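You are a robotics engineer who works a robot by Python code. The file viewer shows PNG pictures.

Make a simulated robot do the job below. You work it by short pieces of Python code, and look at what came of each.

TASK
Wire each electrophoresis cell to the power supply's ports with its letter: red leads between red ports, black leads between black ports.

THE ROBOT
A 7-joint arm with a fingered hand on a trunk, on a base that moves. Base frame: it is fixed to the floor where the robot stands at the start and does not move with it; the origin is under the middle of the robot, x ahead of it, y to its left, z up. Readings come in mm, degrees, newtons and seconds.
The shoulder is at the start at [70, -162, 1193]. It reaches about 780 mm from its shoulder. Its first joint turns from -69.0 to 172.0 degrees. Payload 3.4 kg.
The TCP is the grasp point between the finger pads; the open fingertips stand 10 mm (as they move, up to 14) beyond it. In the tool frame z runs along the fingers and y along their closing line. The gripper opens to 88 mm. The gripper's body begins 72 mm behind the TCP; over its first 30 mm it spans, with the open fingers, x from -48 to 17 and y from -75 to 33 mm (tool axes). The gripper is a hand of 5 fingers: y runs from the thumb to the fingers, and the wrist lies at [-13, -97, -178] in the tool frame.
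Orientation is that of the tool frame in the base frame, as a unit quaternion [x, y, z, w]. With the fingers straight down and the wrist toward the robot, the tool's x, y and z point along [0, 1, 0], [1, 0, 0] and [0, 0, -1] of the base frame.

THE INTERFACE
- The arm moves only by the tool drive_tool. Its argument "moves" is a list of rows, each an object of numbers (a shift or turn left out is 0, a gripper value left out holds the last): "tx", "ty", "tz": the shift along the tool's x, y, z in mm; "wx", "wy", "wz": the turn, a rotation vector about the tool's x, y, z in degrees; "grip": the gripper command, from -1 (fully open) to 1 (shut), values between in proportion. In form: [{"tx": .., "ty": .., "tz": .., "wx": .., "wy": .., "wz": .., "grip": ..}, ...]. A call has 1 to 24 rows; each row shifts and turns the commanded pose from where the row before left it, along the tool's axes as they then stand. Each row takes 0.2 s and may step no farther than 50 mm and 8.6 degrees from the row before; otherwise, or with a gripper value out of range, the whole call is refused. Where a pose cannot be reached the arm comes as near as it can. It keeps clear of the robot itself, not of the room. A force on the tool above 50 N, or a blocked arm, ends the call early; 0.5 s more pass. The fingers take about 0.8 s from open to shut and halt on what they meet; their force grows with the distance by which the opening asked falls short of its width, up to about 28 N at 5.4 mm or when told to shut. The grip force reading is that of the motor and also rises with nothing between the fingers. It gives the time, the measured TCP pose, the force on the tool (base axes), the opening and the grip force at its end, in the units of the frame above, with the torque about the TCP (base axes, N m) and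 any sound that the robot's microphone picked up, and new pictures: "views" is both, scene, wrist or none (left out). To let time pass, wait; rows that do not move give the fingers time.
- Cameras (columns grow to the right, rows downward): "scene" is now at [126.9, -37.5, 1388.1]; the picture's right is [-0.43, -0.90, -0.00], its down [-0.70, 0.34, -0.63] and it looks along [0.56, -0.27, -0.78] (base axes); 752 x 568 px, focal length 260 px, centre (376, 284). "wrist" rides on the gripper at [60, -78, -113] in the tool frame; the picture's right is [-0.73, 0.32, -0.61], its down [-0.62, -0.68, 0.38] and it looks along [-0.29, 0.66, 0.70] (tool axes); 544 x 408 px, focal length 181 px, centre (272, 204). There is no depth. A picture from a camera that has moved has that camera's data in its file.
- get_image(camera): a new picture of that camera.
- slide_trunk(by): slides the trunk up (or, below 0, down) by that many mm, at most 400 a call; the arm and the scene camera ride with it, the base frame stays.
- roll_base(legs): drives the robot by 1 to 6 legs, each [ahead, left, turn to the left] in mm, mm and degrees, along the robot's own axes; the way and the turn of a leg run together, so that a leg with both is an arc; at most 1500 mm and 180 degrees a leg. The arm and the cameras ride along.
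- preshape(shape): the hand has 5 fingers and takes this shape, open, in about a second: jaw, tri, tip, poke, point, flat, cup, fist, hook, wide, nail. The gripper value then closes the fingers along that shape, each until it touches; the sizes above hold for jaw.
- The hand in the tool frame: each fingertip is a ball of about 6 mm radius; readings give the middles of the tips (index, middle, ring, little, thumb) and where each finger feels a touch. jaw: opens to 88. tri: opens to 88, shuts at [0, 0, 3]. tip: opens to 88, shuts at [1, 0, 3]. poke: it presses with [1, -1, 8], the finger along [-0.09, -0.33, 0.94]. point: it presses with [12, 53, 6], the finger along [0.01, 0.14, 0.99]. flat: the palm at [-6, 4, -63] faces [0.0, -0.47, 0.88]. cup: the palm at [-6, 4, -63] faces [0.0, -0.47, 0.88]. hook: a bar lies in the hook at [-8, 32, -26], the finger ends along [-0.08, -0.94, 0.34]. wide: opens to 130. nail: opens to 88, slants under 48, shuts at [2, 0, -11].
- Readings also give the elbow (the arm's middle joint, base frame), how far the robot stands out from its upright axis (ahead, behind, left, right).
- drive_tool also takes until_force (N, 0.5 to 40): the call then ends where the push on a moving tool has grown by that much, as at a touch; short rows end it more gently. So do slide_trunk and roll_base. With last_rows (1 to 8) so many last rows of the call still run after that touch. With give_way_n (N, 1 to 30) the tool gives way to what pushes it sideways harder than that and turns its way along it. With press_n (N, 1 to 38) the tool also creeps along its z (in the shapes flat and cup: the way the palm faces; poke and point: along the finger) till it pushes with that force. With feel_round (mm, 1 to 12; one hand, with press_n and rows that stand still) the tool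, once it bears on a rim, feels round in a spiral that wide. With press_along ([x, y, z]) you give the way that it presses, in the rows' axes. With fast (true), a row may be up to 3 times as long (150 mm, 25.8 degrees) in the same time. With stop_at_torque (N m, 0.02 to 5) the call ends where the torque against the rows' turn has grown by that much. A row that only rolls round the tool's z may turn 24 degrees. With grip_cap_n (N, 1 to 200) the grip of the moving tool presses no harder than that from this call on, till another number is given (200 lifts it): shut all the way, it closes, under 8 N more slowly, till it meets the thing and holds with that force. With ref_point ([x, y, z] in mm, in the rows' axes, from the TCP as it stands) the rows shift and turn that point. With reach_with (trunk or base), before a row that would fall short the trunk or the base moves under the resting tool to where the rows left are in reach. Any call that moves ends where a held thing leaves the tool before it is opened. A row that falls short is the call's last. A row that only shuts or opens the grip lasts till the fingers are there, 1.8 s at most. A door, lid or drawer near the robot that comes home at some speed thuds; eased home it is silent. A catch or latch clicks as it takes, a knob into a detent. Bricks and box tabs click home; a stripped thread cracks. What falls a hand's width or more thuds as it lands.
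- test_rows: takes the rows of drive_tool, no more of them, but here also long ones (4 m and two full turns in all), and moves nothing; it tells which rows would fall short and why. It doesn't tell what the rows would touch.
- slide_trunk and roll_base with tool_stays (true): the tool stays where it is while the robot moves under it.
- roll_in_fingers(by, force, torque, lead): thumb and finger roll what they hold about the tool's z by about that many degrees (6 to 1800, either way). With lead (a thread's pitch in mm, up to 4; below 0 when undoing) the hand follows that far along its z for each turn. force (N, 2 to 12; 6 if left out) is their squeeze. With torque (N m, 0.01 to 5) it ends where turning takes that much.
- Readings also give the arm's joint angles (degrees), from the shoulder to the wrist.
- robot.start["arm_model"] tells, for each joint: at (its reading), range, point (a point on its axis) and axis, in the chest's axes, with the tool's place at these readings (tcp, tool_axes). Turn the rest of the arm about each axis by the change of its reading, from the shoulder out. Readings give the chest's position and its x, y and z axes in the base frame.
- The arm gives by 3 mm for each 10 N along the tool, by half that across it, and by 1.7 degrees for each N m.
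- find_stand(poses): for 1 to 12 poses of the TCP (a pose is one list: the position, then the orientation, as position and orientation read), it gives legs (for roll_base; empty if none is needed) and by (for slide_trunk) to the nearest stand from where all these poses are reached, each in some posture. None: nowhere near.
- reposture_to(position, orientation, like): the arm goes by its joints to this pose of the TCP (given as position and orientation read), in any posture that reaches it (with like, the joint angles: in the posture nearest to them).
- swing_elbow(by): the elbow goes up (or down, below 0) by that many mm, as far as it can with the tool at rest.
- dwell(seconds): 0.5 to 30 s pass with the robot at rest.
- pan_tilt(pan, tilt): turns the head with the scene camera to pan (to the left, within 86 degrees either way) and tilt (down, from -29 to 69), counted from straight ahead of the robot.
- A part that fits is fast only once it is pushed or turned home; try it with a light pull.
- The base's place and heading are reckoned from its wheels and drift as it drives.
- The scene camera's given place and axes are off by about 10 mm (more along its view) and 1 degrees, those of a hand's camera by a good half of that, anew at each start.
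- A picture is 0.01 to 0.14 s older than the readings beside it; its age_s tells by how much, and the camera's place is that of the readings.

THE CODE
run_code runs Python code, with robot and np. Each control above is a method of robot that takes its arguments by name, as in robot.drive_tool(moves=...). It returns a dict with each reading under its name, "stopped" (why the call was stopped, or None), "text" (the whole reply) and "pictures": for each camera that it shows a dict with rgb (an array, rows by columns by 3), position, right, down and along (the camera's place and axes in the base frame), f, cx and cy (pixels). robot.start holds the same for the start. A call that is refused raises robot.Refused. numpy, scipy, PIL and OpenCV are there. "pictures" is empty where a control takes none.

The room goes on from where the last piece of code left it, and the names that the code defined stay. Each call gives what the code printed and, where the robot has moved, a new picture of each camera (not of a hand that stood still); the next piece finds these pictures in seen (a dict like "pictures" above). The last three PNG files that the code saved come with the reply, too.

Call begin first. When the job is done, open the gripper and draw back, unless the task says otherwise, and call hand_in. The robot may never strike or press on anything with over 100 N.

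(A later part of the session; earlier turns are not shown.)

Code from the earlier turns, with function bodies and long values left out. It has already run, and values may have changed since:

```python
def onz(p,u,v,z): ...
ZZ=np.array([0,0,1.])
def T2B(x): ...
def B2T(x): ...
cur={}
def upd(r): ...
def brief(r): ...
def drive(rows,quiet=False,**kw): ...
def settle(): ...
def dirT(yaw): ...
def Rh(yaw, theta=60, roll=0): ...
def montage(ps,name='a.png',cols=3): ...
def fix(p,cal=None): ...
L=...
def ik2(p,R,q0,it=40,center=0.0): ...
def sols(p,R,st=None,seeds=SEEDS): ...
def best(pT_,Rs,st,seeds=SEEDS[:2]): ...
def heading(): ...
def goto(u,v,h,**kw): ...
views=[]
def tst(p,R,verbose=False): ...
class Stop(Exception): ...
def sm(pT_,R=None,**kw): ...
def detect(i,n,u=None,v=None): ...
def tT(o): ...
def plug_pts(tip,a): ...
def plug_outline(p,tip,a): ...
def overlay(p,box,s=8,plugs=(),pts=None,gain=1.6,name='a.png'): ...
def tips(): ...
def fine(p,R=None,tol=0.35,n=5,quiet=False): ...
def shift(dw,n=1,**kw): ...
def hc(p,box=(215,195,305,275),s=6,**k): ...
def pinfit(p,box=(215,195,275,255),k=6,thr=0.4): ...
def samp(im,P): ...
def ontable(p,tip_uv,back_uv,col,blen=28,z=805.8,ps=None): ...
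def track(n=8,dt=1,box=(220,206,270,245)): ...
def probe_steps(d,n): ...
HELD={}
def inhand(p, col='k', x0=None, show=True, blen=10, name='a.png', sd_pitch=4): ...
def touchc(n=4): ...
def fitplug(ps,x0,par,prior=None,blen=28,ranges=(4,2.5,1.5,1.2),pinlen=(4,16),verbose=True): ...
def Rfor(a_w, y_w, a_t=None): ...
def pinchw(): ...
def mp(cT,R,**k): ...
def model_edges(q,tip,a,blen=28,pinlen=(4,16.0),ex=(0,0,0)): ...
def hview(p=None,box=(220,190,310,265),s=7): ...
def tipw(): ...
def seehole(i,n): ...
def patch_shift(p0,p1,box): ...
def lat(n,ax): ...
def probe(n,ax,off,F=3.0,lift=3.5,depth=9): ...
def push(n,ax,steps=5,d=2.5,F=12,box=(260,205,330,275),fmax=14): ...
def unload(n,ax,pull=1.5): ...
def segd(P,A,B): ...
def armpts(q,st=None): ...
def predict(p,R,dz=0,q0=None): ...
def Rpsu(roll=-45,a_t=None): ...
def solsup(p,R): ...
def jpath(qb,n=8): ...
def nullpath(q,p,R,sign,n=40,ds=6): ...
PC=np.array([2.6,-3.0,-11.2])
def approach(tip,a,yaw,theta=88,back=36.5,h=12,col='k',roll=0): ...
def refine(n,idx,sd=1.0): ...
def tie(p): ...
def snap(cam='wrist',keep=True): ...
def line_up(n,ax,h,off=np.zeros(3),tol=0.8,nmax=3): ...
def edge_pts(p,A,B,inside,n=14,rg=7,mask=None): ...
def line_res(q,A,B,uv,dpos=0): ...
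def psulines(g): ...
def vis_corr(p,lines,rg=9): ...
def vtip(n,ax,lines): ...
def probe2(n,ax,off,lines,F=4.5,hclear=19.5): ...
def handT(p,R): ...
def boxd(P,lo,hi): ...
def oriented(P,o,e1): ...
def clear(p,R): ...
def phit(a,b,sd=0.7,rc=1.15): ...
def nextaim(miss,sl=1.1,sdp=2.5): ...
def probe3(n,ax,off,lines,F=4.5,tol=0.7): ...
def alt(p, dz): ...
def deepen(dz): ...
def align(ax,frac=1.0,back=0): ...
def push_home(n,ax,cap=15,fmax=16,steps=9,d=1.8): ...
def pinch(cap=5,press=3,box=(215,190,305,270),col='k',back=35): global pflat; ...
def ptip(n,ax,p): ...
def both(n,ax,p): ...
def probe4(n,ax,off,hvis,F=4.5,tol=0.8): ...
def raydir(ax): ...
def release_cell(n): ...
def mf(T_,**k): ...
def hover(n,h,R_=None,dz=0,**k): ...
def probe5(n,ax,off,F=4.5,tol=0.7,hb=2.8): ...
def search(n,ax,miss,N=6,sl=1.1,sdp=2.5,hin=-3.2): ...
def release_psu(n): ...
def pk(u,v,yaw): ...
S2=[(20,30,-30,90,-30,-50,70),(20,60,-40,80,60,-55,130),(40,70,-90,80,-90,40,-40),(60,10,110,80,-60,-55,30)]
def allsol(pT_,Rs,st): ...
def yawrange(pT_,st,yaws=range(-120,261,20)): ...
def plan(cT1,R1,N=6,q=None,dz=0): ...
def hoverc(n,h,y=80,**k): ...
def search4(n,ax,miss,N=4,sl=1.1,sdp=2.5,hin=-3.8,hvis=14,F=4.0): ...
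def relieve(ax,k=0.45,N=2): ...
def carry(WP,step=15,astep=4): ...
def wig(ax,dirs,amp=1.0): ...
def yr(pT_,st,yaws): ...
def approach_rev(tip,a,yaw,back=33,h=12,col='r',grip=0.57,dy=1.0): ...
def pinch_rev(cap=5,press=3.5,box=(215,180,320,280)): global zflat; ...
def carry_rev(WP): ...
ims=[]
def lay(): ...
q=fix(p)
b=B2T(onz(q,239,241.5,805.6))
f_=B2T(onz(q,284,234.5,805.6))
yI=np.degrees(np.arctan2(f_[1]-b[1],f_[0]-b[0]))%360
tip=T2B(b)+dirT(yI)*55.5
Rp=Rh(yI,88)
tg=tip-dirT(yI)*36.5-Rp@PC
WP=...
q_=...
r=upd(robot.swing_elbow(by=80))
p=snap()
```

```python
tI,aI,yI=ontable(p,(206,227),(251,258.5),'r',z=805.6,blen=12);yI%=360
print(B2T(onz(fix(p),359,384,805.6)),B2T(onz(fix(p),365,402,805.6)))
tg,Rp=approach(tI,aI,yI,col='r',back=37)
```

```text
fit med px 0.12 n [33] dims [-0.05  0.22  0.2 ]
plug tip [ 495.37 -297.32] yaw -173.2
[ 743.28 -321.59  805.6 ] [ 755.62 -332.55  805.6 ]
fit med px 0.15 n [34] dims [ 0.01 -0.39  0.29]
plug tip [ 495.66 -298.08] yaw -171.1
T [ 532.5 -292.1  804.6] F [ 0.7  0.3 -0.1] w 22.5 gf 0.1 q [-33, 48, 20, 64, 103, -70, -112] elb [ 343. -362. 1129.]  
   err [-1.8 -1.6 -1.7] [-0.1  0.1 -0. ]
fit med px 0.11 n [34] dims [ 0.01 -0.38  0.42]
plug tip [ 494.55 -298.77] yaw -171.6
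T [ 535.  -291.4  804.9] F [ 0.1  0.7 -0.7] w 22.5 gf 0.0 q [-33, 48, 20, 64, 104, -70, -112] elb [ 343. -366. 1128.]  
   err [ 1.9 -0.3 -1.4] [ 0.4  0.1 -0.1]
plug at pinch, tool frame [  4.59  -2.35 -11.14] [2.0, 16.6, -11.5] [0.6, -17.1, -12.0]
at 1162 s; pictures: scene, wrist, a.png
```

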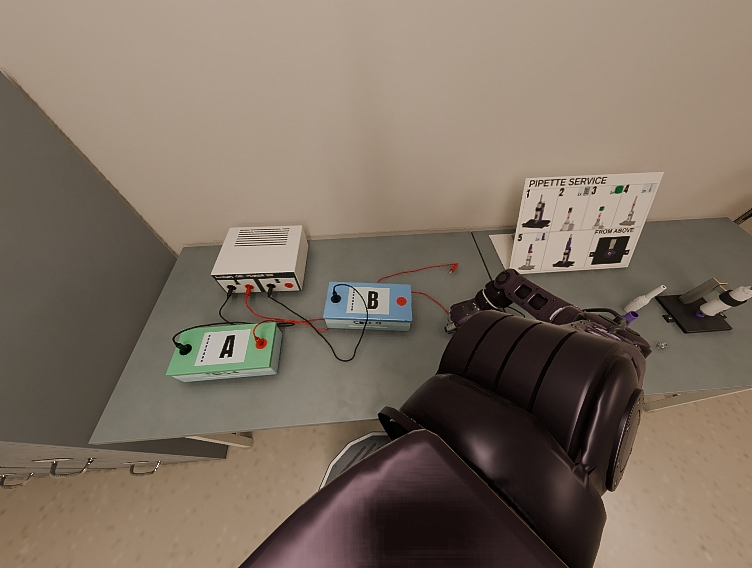

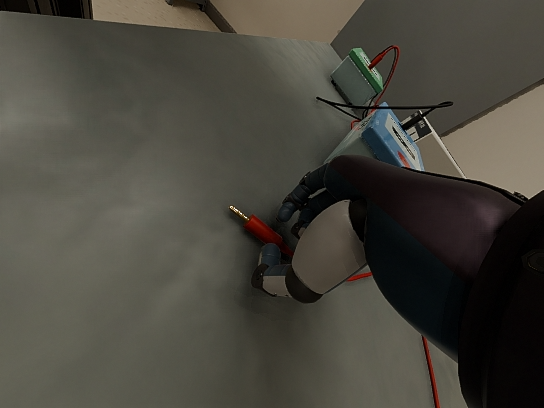

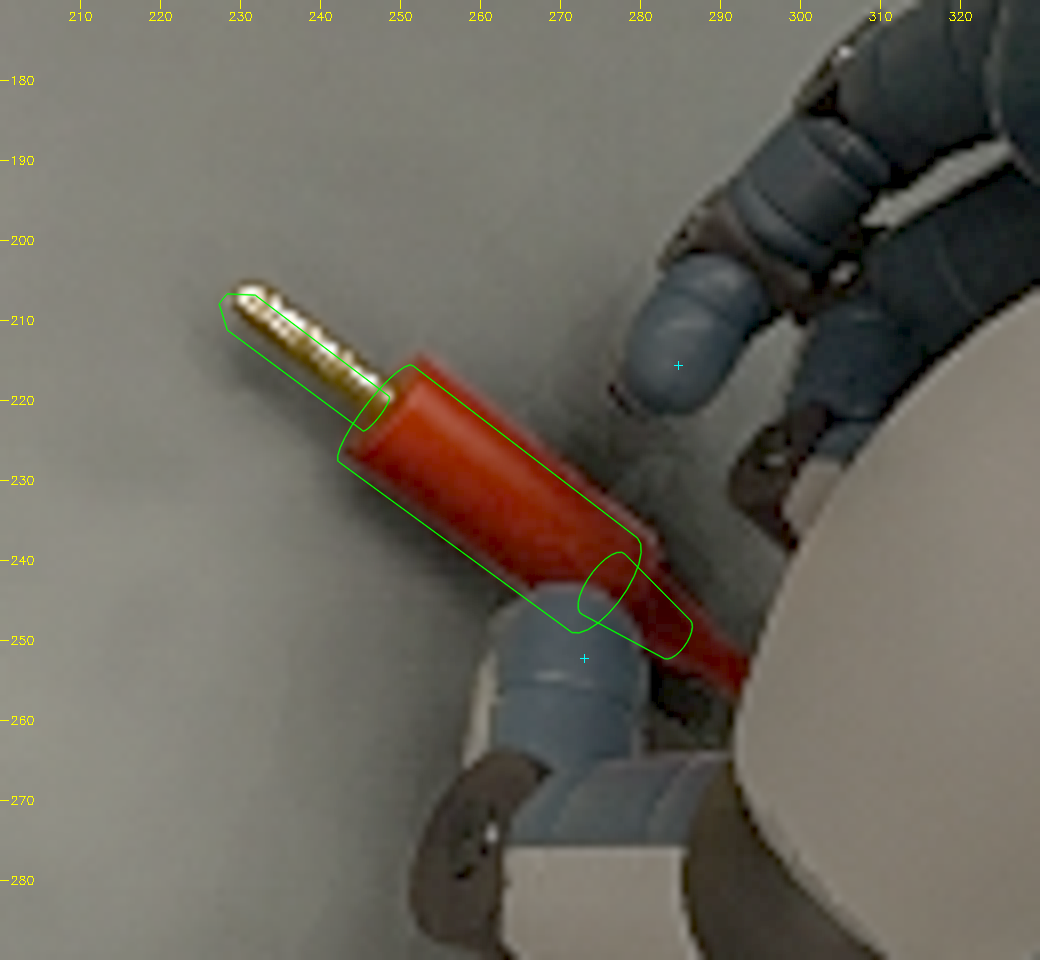

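```python
shift(cur['R'][:,0]*1.0,1,quiet=True);pinch(press=3.5,col='r',back=37)
```

```text
down [ 533.64 -290.08  794.9 ] stopped in row 13: t [[5.8, 14.3, -4.3], None, None, None, None]
T [ 534.2 -290.4  795.6] F [0.  0.2 2.2] w 22.9 gf 0.2 q [-30, 47, 19, 61, 103, -70, -114] elb [ 348. -357. 1123.]  ['touch: [[4.8, 14.0, -4.9], -, -, -, [-1.5, -14.8, -5.4]]']
T [ 535.4 -290.8  794.2] F [0.4 0.6 2.9] w 11.0 gf 5.4 q [-30, 47, 18, 60, 103, -70, -114] elb [ 350. -357. 1125.]  ['touch: [[4.5, 7.0, -8.1], -, -, -, [2.3, -9.5, -10.2]]']
[3.0, 9.2, -11.4] [1.4, -12.3, -11.9]
T [ 534.4 -290.4  806.2] F [ 0.1 -0.  -0.4] w 6.3 gf 10.3 q [-33, 47, 20, 64, 103, -70, -112] elb [ 346. -365. 1128.]  ['touch: [[4.1, 3.8, -10.9], -, -, -, [2.3, -7.1, -11.9]]']
pinch point [  2.88  -1.65 -11.8 ]
   held [ -2.7 -11.6  37.5   5.8  -7.5] tip [39.9 -7.6 -7.8] touch [4.1, 3.9, -11.4] [2.2, -7.2, -12.7] w 6.3
at 1171 s; pictures: scene, wrist, a.png
```

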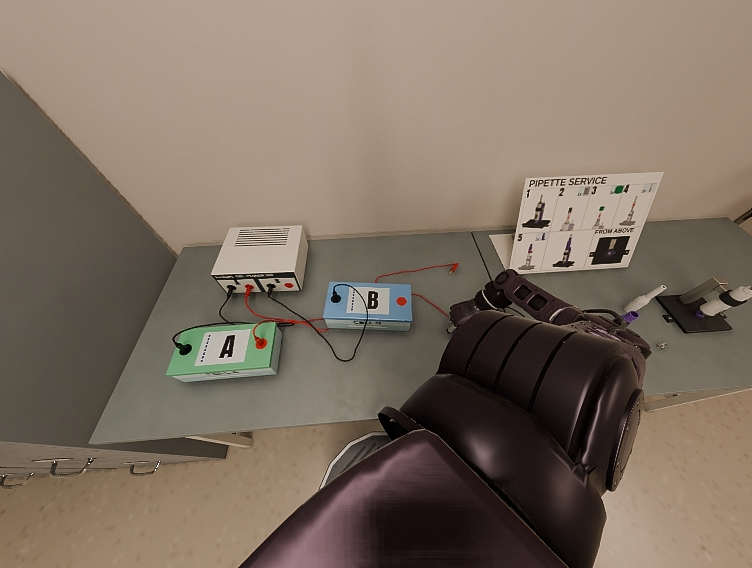

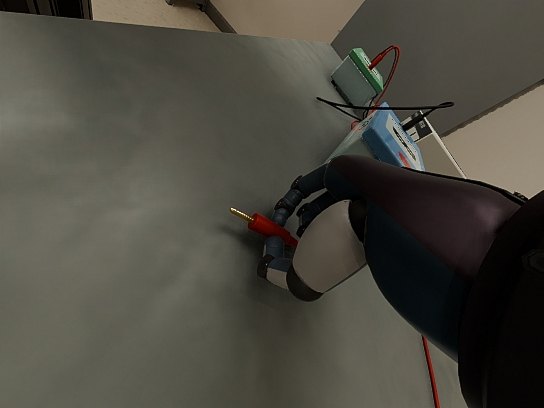

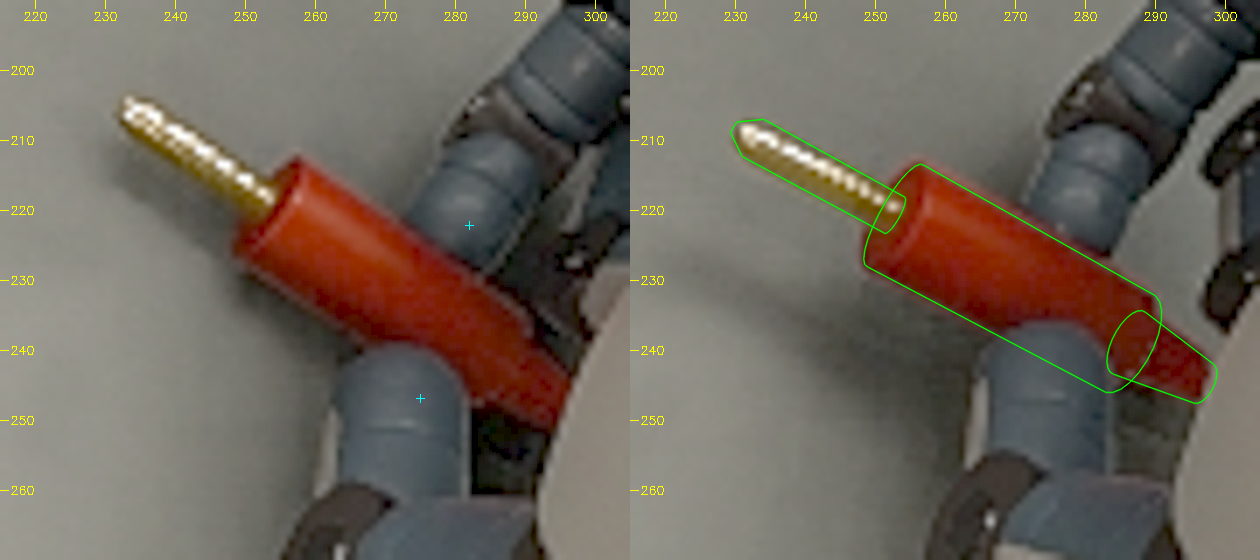

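```python
sm(B2T(cur['p'])+[25,8,35],step=12,astep=4);hview()
n='Br';ax=-ZZ;print(B2T(L['Br']))
for y in (70,90):
    W=plan((600,-200,975),Rfor(-ZZ,dirT(y)),N=7)
    R_=W[-1][1];p_=L[n]+ax*19-R_@HELD['tip']
    q_=np.array(cur['joint angles'])
    for c_,R2 in W: q_=predict(T2B(c_)-R2@HELD['c'],R2,0,q_)[0]
    print('end',predict(p_,R_,0,q_)[:4],clear(p_,R_))
    for s_ in sols(p_,R_,None,S2+[(-45,50,25,76,110,-60,-100)]):print('  ',s_)
```

```text
T [ 558.6 -281.2  840.5] F [-0.  -0.7 -0.1] w 6.2 gf 9.9 q [-36, 53, 20, 69, 108, -69, -107] elb [ 364. -378. 1155.]  ['touch: [[3.8, 3.9, -11.2], -, -, -, [3.4, -7.0, -12.0]]']
   err [-0.8  1.1 -0.7] [ 0.1  0.  -0. ]
   held [ -2.8 -11.7  38.7   1.6  -2.7] tip [ 41.5  -4.7 -10.6] touch [3.8, 3.9, -11.2] [3.4, -7.0, -12.0] w 6.2
[ 606.13 -141.06  874.23]
[ 563. -271.  870.] (array([ -48.,   49.,   29.,   85.,  104.,  -54., -104.]), np.float64(0.0), array([ 324., -398., 1165.]), array([ 552., -361., 1039.])) {}
[ 569. -259.  887.] (array([ -54.,   44.,   33.,   98.,   96.,  -40., -101.]), np.float64(0.0), array([ 287., -404., 1167.]), array([ 515., -344., 1051.])) {}
[ 575. -248.  905.] (array([-56.,  38.,  34., 106.,  85., -28., -98.]), np.float64(0.0), array([ 255., -403., 1163.]), array([ 481., -324., 1054.])) {}
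[ 581. -236.  922.] (array([-55.,  31.,  33., 112.,  70., -18., -93.]), np.float64(0.0), array([ 223., -388., 1143.]), array([ 452., -303., 1047.])) {}
[ 588. -224.  940.] (array([-51.,  22.,  32., 115.,  57., -10., -94.]), np.float64(0.0), array([ 193., -360., 1115.]), array([ 430., -280., 1033.])) {}
[ 594. -212.  957.] (array([-47.,  16.,  30., 115.,  50.,   1., -99.]), np.float64(0.0), array([ 177., -333., 1093.]), array([ 416., -257., 1014.])) {}
[ 600. -200.  975.] (array([ -43.,   13.,   26.,  112.,   45.,   14., -104.]), np.float64(0.0), array([ 176., -312., 1076.]), array([ 412., -234.,  990.])) {}
end (array([ -31.,   12.,   14.,   94.,   40.,   25., -106.]), np.float64(0.0), array([ 209., -266., 1038.]), array([ 418., -174.,  909.])) {'table': (16, 19), 'cellB': (2, 15)}
   (32.0, array([ -32.,   24.,    1.,   94.,   66.,   37., -123.]), array([ 248., -308., 1058.]))
   (29.0, array([-30.,  37., -15.,  94., -98., -52.,  51.]), array([ 300., -334., 1080.]))
   (23.0, array([ -31.,   15.,   11.,   94.,   48.,   28., -112.]), array([ 217., -278., 1043.]))
   (9.0, array([-27.,   1.,  26.,  94.,  -1.,  21., -74.]), array([ 186., -218., 1025.]))
   (-3.0, array([-22.,  -7.,  36.,  94., 148., -24., 131.]), array([ 179., -177., 1018.]))
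[ 563. -271.  870.] (array([ -46.,   49.,   29.,   83.,  106.,  -57., -108.]), np.float64(0.0), array([ 326., -394., 1159.]), array([ 556., -368., 1036.])) {}
[ 569. -259.  887.] (array([ -50.,   42.,   35.,   93.,  103.,  -48., -112.]), np.float64(0.0), array([ 288., -397., 1155.]), array([ 524., -358., 1046.])) {}
[ 575. -248.  905.] (array([ -51.,   35.,   38.,  100.,  101.,  -41., -120.]), np.float64(0.0), array([ 252., -389., 1140.]), array([ 494., -348., 1047.])) {}
[ 581. -236.  922.] (array([ -49.,   27.,   40.,  104.,  102.,  -37., -131.]), np.float64(0.0), array([ 220., -370., 1119.]), array([ 469., -336., 1041.])) {}
[ 588. -224.  940.] (array([ -44.,   18.,   43.,  106.,  106.,  -36., -147.]), np.float64(0.0), array([ 195., -336., 1090.]), array([ 450., -324., 1028.])) {}
[ 594. -212.  957.] (array([ -37.,    9.,   47.,  106.,  112.,  -39., -166.]), np.float64(0.0), array([ 181., -292., 1060.]), array([ 438., -310., 1011.])) {}
[ 600. -200.  975.] (array([ -14.,   -7.,   69.,  104.,  100.,  -65., -172.]), np.float64(9.9), array([ 207., -167., 1009.]), array([ 434., -296.,  991.])) {}
end (array([   1.,  -14.,   78.,   88.,   90.,  -75., -172.]), np.float64(72.2), array([ 244.,  -87., 1006.]), array([ 440., -235.,  911.])) {'table': (16, 19), 'cellB': (2, 3)}
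   (31.0, array([ -33.,   47.,  -18.,   88.,   62.,   50., -103.]), array([ 334., -360., 1115.]))
   (27.0, array([ -31.,   51.,  -24.,   88., -112.,  -54.,   74.]), array([ 351., -361., 1122.]))
   (16.0, array([-28.,   8.,  31.,  88., 143., -38., 145.]), array([ 208., -249., 1031.]))
   (10.0, array([ 160.,  121.,  134.,   88., -100.,  -65.,   70.]), array([ 397., -353., 1141.]))
at 1172 s; pictures: scene, wrist
```

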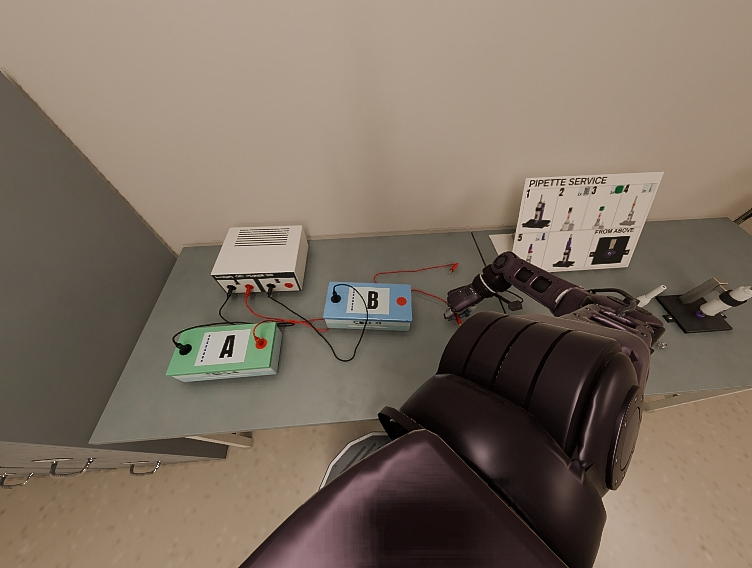

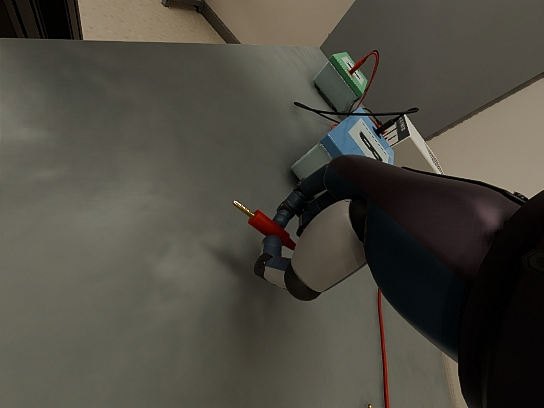

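```python
L['Br']=np.r_[L['Br'][:2],877.0]
W=plan((605,-195,985),Rfor(-ZZ,dirT(70)),N=5);ims=[]
carry(W)
hoverc(n,66,y=70);settle();ims.append(hview(s=4));i0=len(views)-1;seehole(i0,n)
montage(ims,cols=3)
```

```text
[ 566. -266.  879.] (array([ -52.,   48.,   31.,   91.,  102.,  -47., -102.]), np.float64(0.0), array([ 311., -403., 1170.]), array([ 538., -354., 1047.])) {}
[ 576. -248.  905.] (array([-58.,  41.,  34., 106.,  88., -28., -97.]), np.float64(0.0), array([ 268., -408., 1172.]), array([ 489., -327., 1058.])) {}
[ 586. -230.  932.] (array([-55.,  30.,  33., 114.,  62., -16., -87.]), np.float64(0.0), array([ 221., -387., 1142.]), array([ 450., -296., 1051.])) {}
[ 595. -213.  958.] (array([-47.,  18.,  32., 117.,  46.,  -6., -91.]), np.float64(0.0), array([ 183., -340., 1098.]), array([ 424., -262., 1030.])) {}
[ 605. -195.  985.] (array([-41.,  11.,  29., 114.,  37.,  10., -98.]), np.float64(0.0), array([ 173., -299., 1068.]), array([ 417., -229., 1000.])) {}
[ 566.13 -265.59  878.91] {}
   q [ -50.   46.   32.   90.  100.  -50. -103.] F [-0.3  0.2 -0.5]
   held [ -3.1 -11.6  38.6  -0.8  -0.5] tip [ 41.5  -3.5 -12.1] touch [2.7, 3.6, -11.0] [2.9, -7.9, -10.8] w 6.3
[ 575.84 -247.95  905.43] {}
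   q [-52.  36.  37. 106.  84. -36. -96.] F [-0.6  1.  -0.6]
   held [ -2.5 -11.4  38.    0.4  -1.5] tip [ 40.8  -3.5 -11.1] touch [3.5, 3.8, -11.4] [2.7, -7.8, -10.8] w 6.4
[ 585.56 -230.3   931.95] {}
   q [-50.  25.  37. 114.  67. -24. -97.] F [-0.2 -1.2 -0.6]
   held [ -2.8 -11.2  37.6  -2.3  -3.2] tip [ 40.4  -4.9 -12.7] touch [2.9, 4.2, -11.5] [2.5, -7.9, -10.8] w 6.4
[ 595.28 -212.65  958.48] {}
   q [ -45.   16.   33.  116.   59.   -8. -105.] F [ 1.2 -1.3  0.2]
   held [ -3.  -11.4  37.4  -0.7  -4.4] tip [ 40.1  -5.8 -11.8] touch [3.3, 3.7, -10.6] [2.2, -7.7, -12.1] w 6.6
[ 605. -195.  985.] {}
   q [ -42.   14.   26.  114.   51.   12. -110.] F [ 0.2 -0.   0.3]
   held [ -3.1 -11.5  37.2   1.1  -3.1] tip [ 40.   -5.1 -10.8] touch [3.3, 3.5, -10.4] [2.3, -8.1, -11.6] w 6.8
{} (array([ -34.,    5.,   24.,  115.,   49.,    6., -118.]), np.float64(0.0), array([ 173., -255., 1041.]))
T [ 616.5 -140.9  981.5] F [ 0.5 -1.  -0.7] w 6.8 gf 10.0 q [-34, 5, 24, 115, 47, 7, -117] elb [ 171. -255. 1041.]  ['touch: [[3.1, 3.9, -11.1], -, -, -, [2.6, -7.7, -12.1]]']
   err [-1.5  1.3 -1.5] [-0.1 -0.3 -0.1]
   held [ -3.2 -11.4  37.    1.9  -2.2] tip [ 39.8  -4.6 -10.2] touch [3.1, 4.4, -11.4] [2.5, -8.1, -12.3] w 6.8
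Br view 222 resid px [12.04 -6.51] area 0.87 ok False
at 1182 s; pictures: scene, wrist, a.png
```

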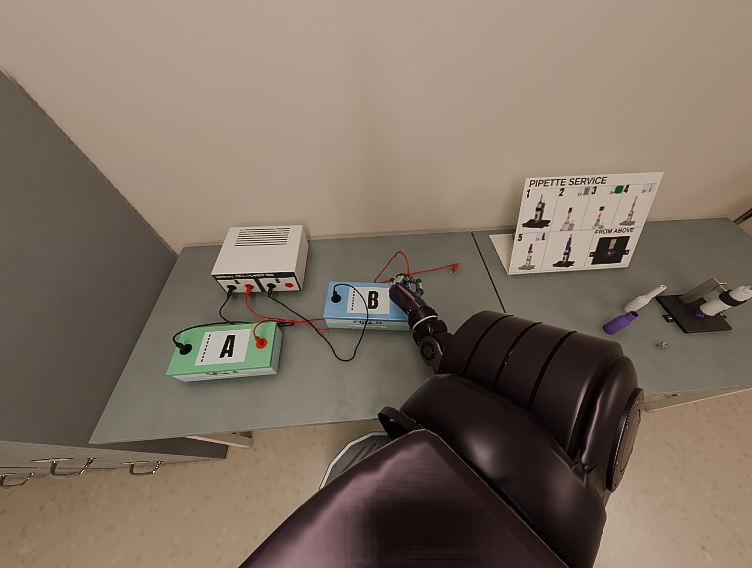

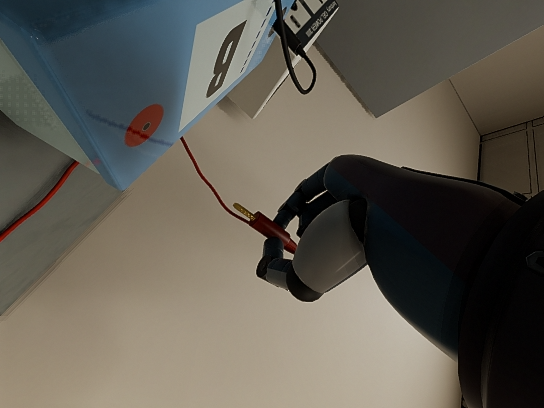

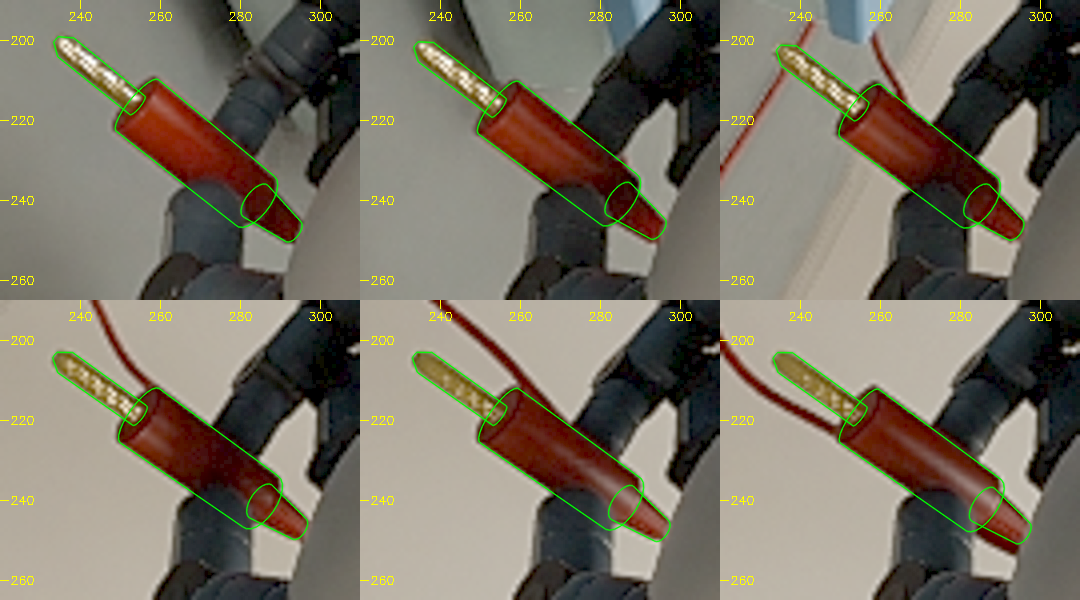

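```python
p=views[222];L['Br']=onz(fix(p),146.5,125.5,877.0);print(B2T(L['Br']))
for i in (194,195,222):
    try: seehole(i,n)
    except Exception as e: print(e)
hoverc(n,85,y=70);settle();hview();seehole(len(views)-1,n)
hoverc(n,60,y=85);settle();hview();seehole(len(views)-1,n)
hoverc(n,50,y=78);settle();hview();seehole(len(views)-1,n)
montage([overlay(views[i],(100,60,230,190),4,[],np.array([L[n]]),gain=1.6,name=None) for i in (222,223,224,225)],cols=2)
```

```text
[ 609.71 -132.22  877.  ]
Br view 194 resid px [ 1.06 -5.79] area 0.51 ok False
Br view 195 resid px [-1.27  4.28] area 1.03 ok True
Br view 222 resid px [-1.08  0.71] area 1.07 ok True
{} (array([ -30.,   -0.,   29.,  120.,   46.,   -3., -120.]), np.float64(0.0), array([ 167., -226., 1032.]))
T [ 622.5 -132.4 1001.9] F [-0.1 -0.  -0.2] w 6.8 gf 9.9 q [-31, 0, 28, 120, 26, -3, -99] elb [ 171. -231. 1034.]  ['touch: [[2.8, 4.1, -11.2], -, -, -, [2.7, -8.3, -12.6]]']
   err [0.9 0.8 0.3] [ 0.2  0.2 -0.3]
   held [ -3.2 -11.5  36.9   3.1  -1.2] tip [39.8 -4.  -9.5] touch [2.8, 3.2, -11.2] [1.6, -8.5, -12.0] w 6.8
Br view 223 resid px [-3.75 -3.31] area 1.09 ok True
{} (array([-41.,  23.,  18., 111.,  35.,  12., -92.]), np.float64(0.0), array([ 222., -335., 1083.]))
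T [ 621.9 -131.7  977. ] F [0.3 0.  0.4] w 6.8 gf 10.3 q [-41, 24, 18, 112, 32, 12, -89] elb [ 220. -335. 1085.]  ['touch: [[3.3, 4.4, -11.1], -, -, -, [2.0, -8.2, -11.8]]']
   err [ 0.3 -1.6  0.7] [-0.2  0.1  0.4]
   held [ -2.8 -11.1  37.1   0.3  -3.5] tip [ 39.9  -5.  -10.9] touch [3.2, 4.4, -11.1] [2.3, -7.9, -11.6] w 6.8
Br view 224 resid px [-1.55 -3.39] area 1.1 ok True
{'cellB': (52, 19)} (array([-36.,  14.,  19., 109.,  30.,  14., -94.]), np.float64(0.0), array([ 199., -292., 1055.]))
T [ 620.  -132.4  968.1] F [-0.6  0.1  0.3] w 6.6 gf 9.7 q [-36, 14, 20, 109, 29, 14, -94] elb [ 200. -293. 1057.]  ['touch: [[5.0, 3.4, -10.8], -, -, -, [1.8, -8.1, -11.6]]']
   err [-1.1 -0.4  1. ] [-0.3  0.  -0.1]
   held [ -2.7 -11.2  37.3   0.1  -8.9] tip [ 39.7  -8.4 -11.2] touch [5.1, 3.7, -11.3] [3.2, -7.5, -11.7] w 6.6
Br view 225 resid px [-1.58 -1.94] area 1.1 ok True
at 1187 s; pictures: scene, wrist, a.png
```

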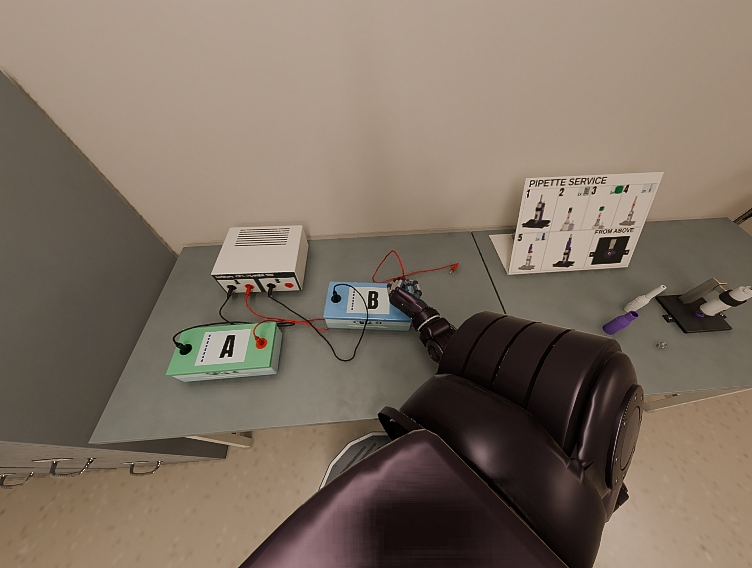

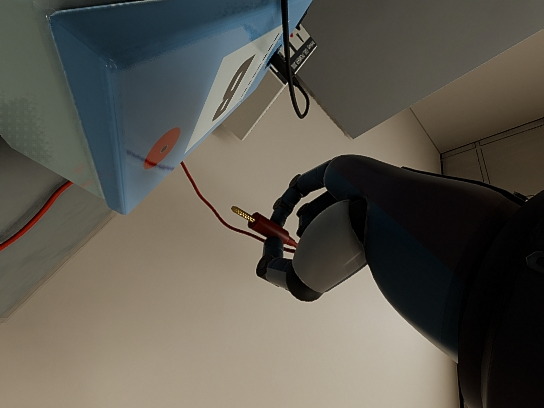

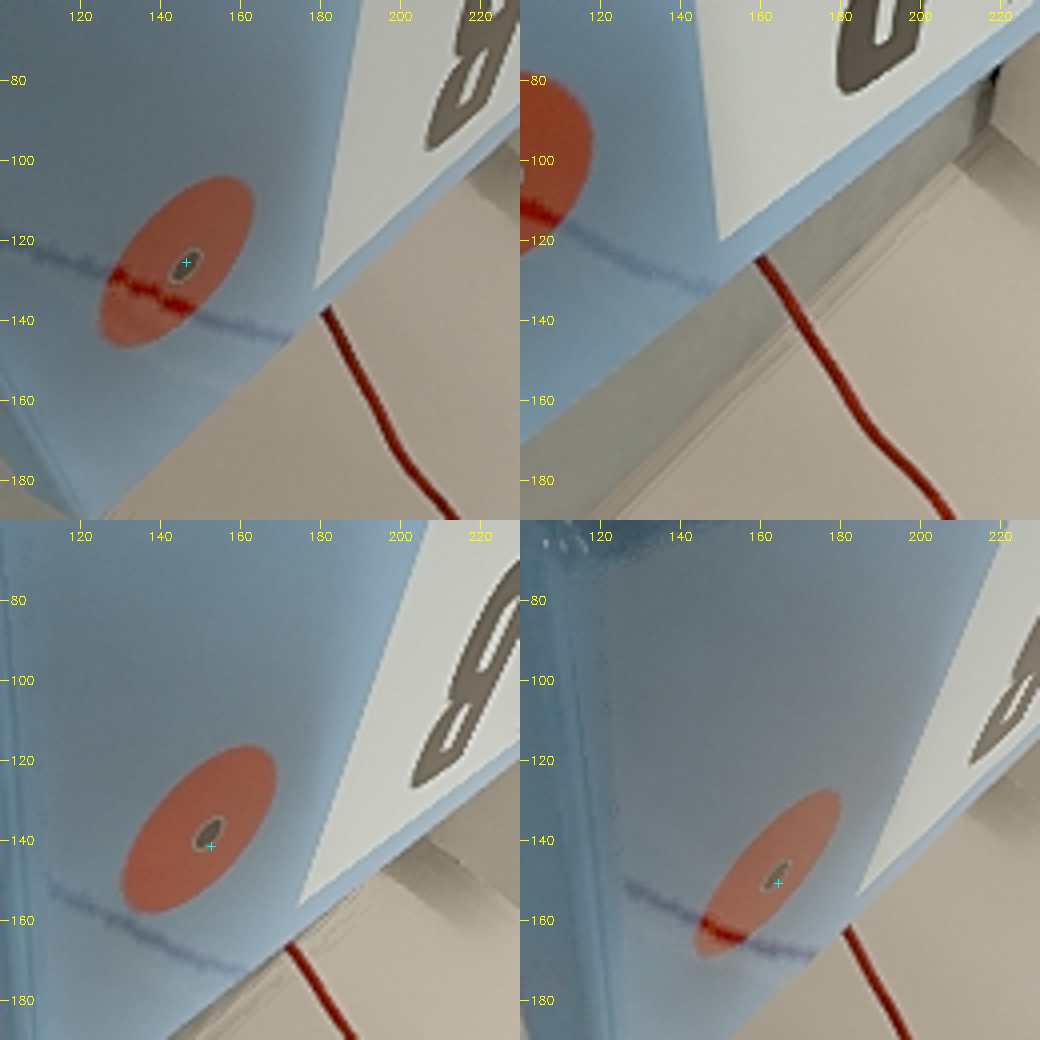

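```python
refine(n,[195,222,223,224,225],sd=5);print(B2T(L[n]))
for i in [195,222,223,224,225]: seehole(i,n)
r=upd(robot.swing_elbow(by=45));brief(r);hview()
ims=[]
for h_ in (56,46,39):
    hoverc(n,h_,y=75);settle();ims.append(hview(s=5));seehole(len(views)-1,n)
montage(ims,cols=3)
```

```text
Br 5 shift [-2.59 -0.89 -0.06] resid mm [-0.2 -0.1 -0.6 -1.2 -0.2  0.5  0.2  0.7  0.3  0.4]
[ 607.12 -133.11  876.94]
Br view 195 resid px [0.24 0.15] area 1.0 ok True
Br view 222 resid px [0.97 2.15] area 0.99 ok True
Br view 223 resid px [ 0.3  -0.98] area 0.99 ok True
Br view 224 resid px [-0.37 -1.19] area 1.02 ok True
Br view 225 resid px [-0.5  -0.65] area 1.02 ok True
T [ 619.9 -132.7  966.7] F [0.  0.4 0.2] w 6.2 gf 10.0 q [-40, 33, 3, 109, 76, 33, -129] elb [ 259. -351. 1094.]  ['touch: [[3.1, 4.2, -10.4], -, -, -, [3.2, -6.7, -12.2]]']
   held [ -2.9 -11.4  38.9  -6.9  -0.1] tip [ 41.5  -2.9 -16.1] touch [3.1, 4.2, -10.4] [3.2, -6.7, -12.2] w 6.2
{'cellB': (48, 19)} (array([ -39.,   30.,    3.,  108.,   72.,   36., -135.]), np.float64(0.0), array([ 253., -343., 1086.]))
T [ 619.8 -132.8  976.2] F [0.4 0.4 0. ] w 6.2 gf 10.2 q [-38, 30, 3, 108, 72, 36, -136] elb [ 252. -340. 1087.]  ['touch: [[2.2, 4.1, -11.0], -, -, -, [3.1, -6.2, -12.2]]']
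   err [1.4 0.4 0.2] [ 0.1  0.2 -0.1]
   held [ -3.3 -11.4  37.8  -1.7   1.7] tip [ 40.6  -2.1 -12.6] touch [3.4, 3.9, -11.1] [3.2, -7.5, -11.9] w 5.4
Br view 227 resid px [1.44 3.04] area 0.97 ok True
{'cellB': (53, 19)} (array([ -39.,   28.,    6.,  110.,   78.,   29., -140.]), np.float64(0.0), array([ 243., -338., 1083.]))
T [ 617.1 -132.4  965.3] F [ 0.4 -0.  -0.1] w 5.4 gf 10.0 q [-39, 29, 5, 110, 79, 30, -141] elb [ 246. -340. 1084.]  ['touch: [[3.2, 3.6, -11.4], -, -, -, [3.0, -6.8, -10.3]]']
   err [-1.8  0.4  1.5] [-0.1 -0.1  0.1]
   held [ -3.  -11.1  37.7  -2.5   1.1] tip [ 40.5  -2.3 -12.8] touch [2.5, 4.1, -11.3] [3.4, -7.5, -11.2] w 5.4
Br view 228 resid px [0.74 0.24] area 1.0 ok True
{'cellB': (50, 19)} (array([ -38.,   30.,    3.,  107.,   76.,   33., -137.]), np.float64(0.0), array([ 251., -340., 1084.]))
T [ 619.1 -132.6  956.9] F [-0.2 -0.1 -0.4] w 5.4 gf 10.3 q [-38, 30, 3, 107, 75, 33, -136] elb [ 252. -336. 1081.]  ['touch: [[2.8, 4.1, -11.3], -, -, -, [3.1, -7.6, -11.0]]']
   err [ 0.6  0.4 -0. ] [ 0.3 -0.1  0. ]
   held [ -3.3 -11.4  37.7  -0.1   2.4] tip [ 40.6  -1.7 -11.5] touch [3.1, 3.9, -11.3] [1.4, -6.6, -10.3] w 5.5
Br view 229 resid px [1.12 1.82] area 0.99 ok True
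at 1192 s; pictures: scene, wrist, a.png
```

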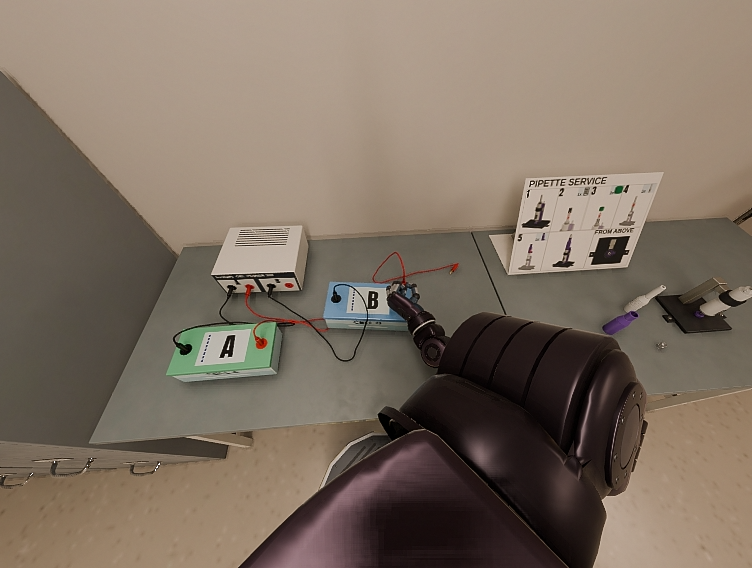

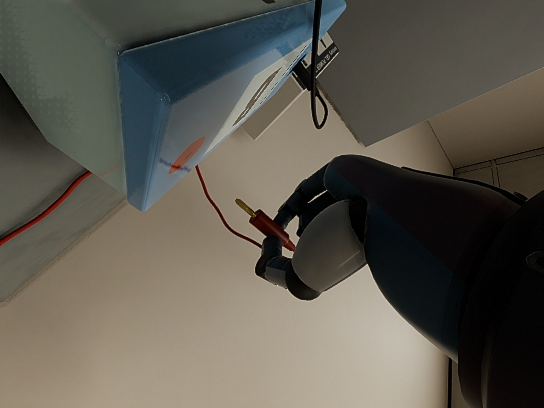

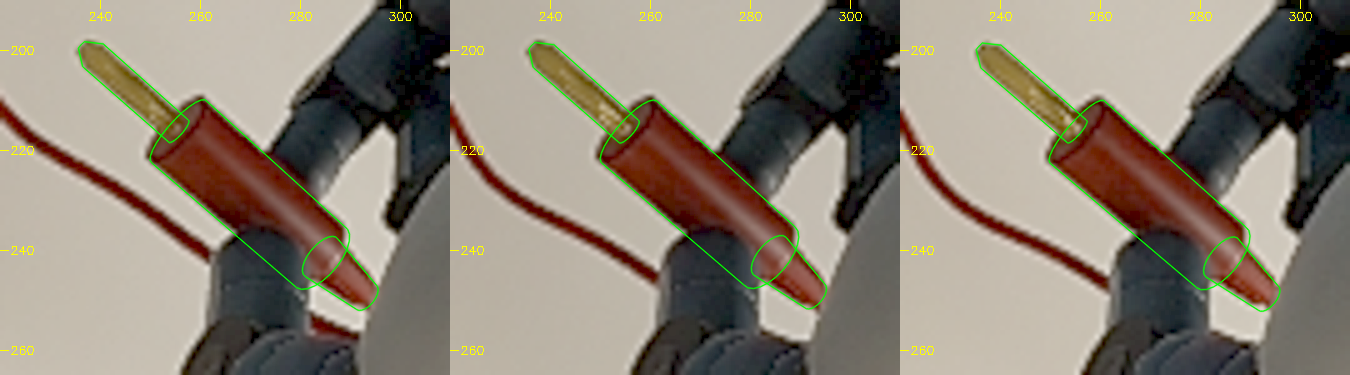

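```python
refine(n,[227,228,229],sd=0.9);print(B2T(L[n]))
hoverc(n,17,y=75);settle();hview()
h1,ims,e1=probe4(n,ax,np.zeros(3),hvis=14,F=4.0);montage(ims,cols=2,name='b.png')
if h1>-3.6:
    miss=[e1*0.6];ok=search4(n,ax,miss,N=3,hin=-3.6)
```

```text
Br 3 shift [ 0.26 -0.11  0.74] resid mm [-0.2 -0.7  0.1  0.6 -0.1 -0.3]
[ 607.38 -133.22  877.68]
{'table': (58, 19), 'cellB': (37, 3)} (array([ -37.,   29.,    2.,  104.,   76.,   32., -136.]), np.float64(0.0), array([ 254., -335., 1079.]))
T [ 618.4 -131.2  934.2] F [-0.3  0.4 -0.2] w 5.5 gf 10.4 q [-36, 29, 2, 104, 75, 32, -136] elb [ 253. -330. 1081.]  ['touch: [[2.5, 4.2, -11.0], -, -, -, [2.8, -7.2, -10.8]]']
   err [-0.8  1.7 -1. ] [-0.5 -0.4  0.1]
   held [ -2.6 -10.8  36.9  -1.6  -0.7] tip [ 39.7  -3.1 -11.8] touch [3.1, 3.7, -10.6] [2.3, -7.4, -10.3] w 5.5
 held [ -2.9 -11.2  37.1  -3.8 -12.5] aim [0. 0. 0.] from [ 1.7 -5.1  0. ] at [-0.8 -0.1  0. ] h 1.0 F [-0.1  0.2  3.1] stopped in row 4:  w 6.3
 held [ -3.1 -11.2  38.2  -5.5  -3. ] aim [1.6 0.6 0. ] from [1.9 1.  0. ] at [1.6 0.9 0. ] h -1.0 F [0.4 0.6 1.9] stopped in row 10: w 5.7
 held [ -3.  -11.2  37.5  -2.6  -5.7] aim [-2.1 -0.9  0. ] from [-2.  -1.3  0. ] at [-1.8 -0.2  0. ] h 0.9 F [0.1 0.5 0.6] stopped in row 6:  w 5.9
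 held [ -2.9 -10.8  38.3 -10.7  -1.4] aim [ 1.  -0.4  0. ] from [-0.1 -1.1  0. ] at [ 1.3 -1.4  0. ] h -1.4 F [0.3 0.4 2.1] stopped in row 7:  w 6.1
at 1227 s; pictures: scene, wrist, b.png, a.png
```

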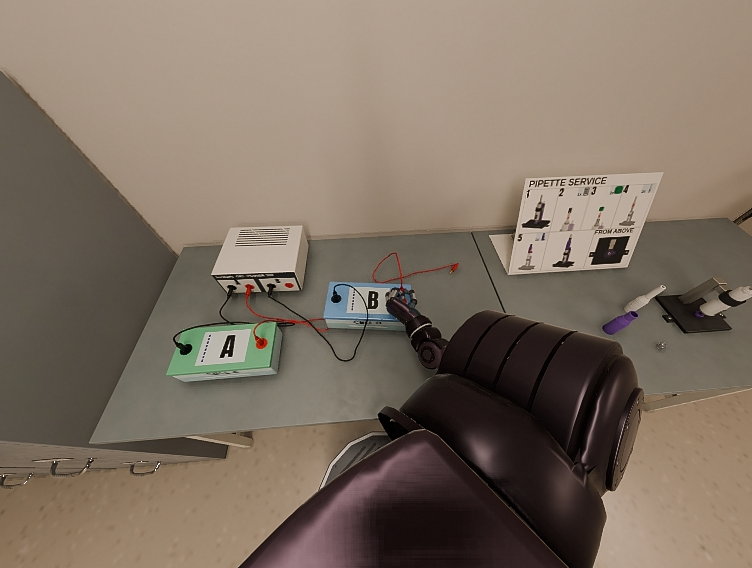

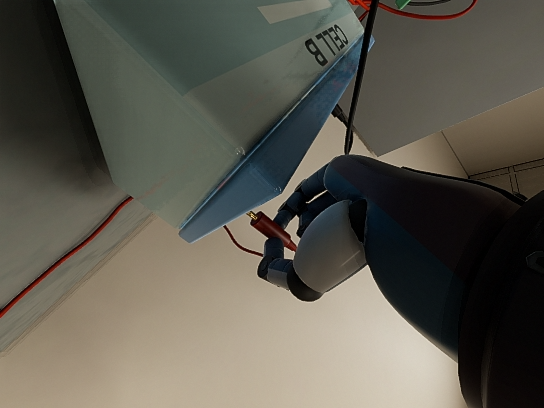

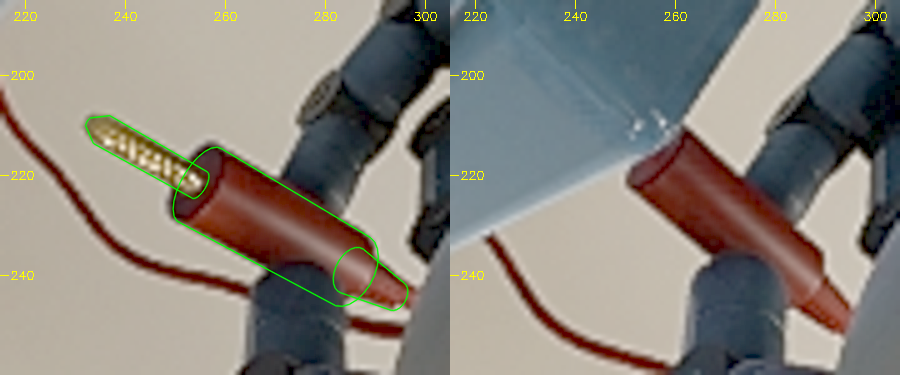

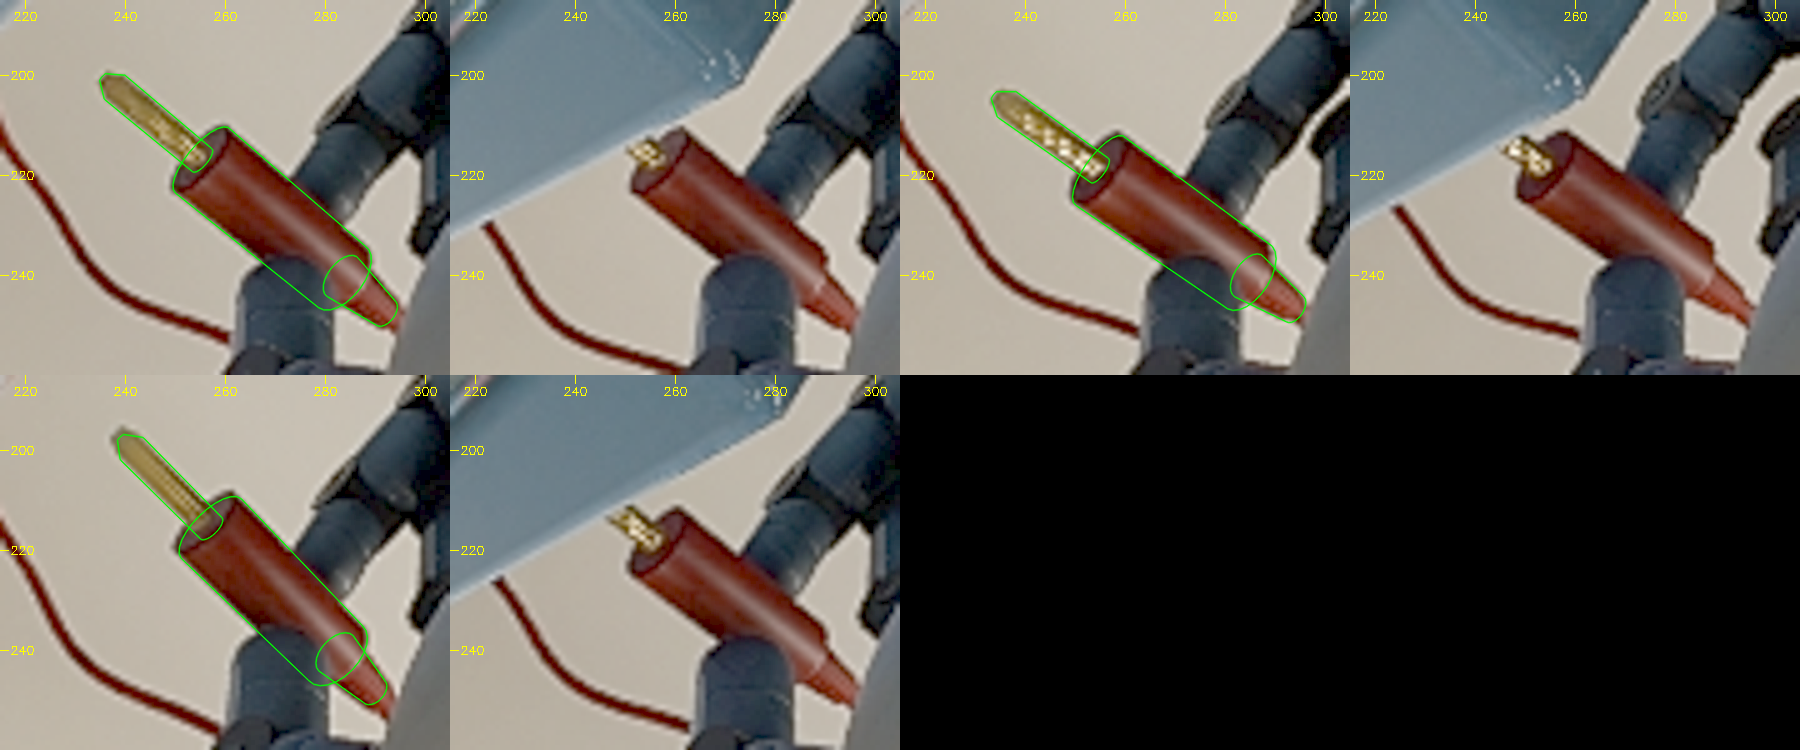

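```python
shift(ZZ*16,3,quiet=True);X=[];ims=[]
for i in range(10):
    upd(robot.dwell(seconds=0.5 if i<5 else 2.0));p=snap(keep=False)
    x=inhand(p,col='r',sd_pitch=8,blen=0,show=False);X.append(HELD['tip'].copy());print(round(cur['clock'],1),x.round(1),HELD['tip'].round(1),cur['width'])
    ims.append(overlay(p,(215,185,305,260),3,gain=2,name=None))
montage(ims,cols=5)
overlay(snap('scene'),(350,230,470,340),8,gain=1.8,name='s.png')
```

```text
1227.9 [ -3.2 -11.3  37.6  -3.9  -0.8] [ 40.4  -3.7 -13.8] 6.1
1228.4 [ -2.9 -11.   37.9  -7.3  -3.3] [ 40.4  -5.1 -15.8] 6.1
1228.9 [ -3.  -11.1  37.7  -7.   -3.1] [ 40.3  -5.  -15.7] 6.1
1229.5 [ -3.1 -11.1  37.7  -4.9  -1.5] [ 40.5  -4.1 -14.4] 6.1
1230.0 [ -3.  -11.   37.7  -6.6  -2.7] [ 40.3  -4.8 -15.3] 6.1
1232.0 [ -2.8 -11.1  37.2  -7.2  -6.7] [ 39.6  -7.2 -15.7] 6.0
1234.0 [ -3.  -11.2  37.1  -5.4  -5.3] [ 39.7  -6.4 -14.7] 6.0
1236.0 [ -2.2 -11.3  36.9  -9.   -5.1] [ 39.2  -5.5 -17. ] 6.7
1238.0 [ -3.  -11.1  37.8  -7.8  -9.2] [ 39.8  -9.1 -16.1] 5.6
1240.0 [ -3.2 -11.3  38.8  -8.4   0.9] [ 41.3  -2.6 -17. ] 6.6
at 1240 s; pictures: scene, wrist, a.png, s.png
```

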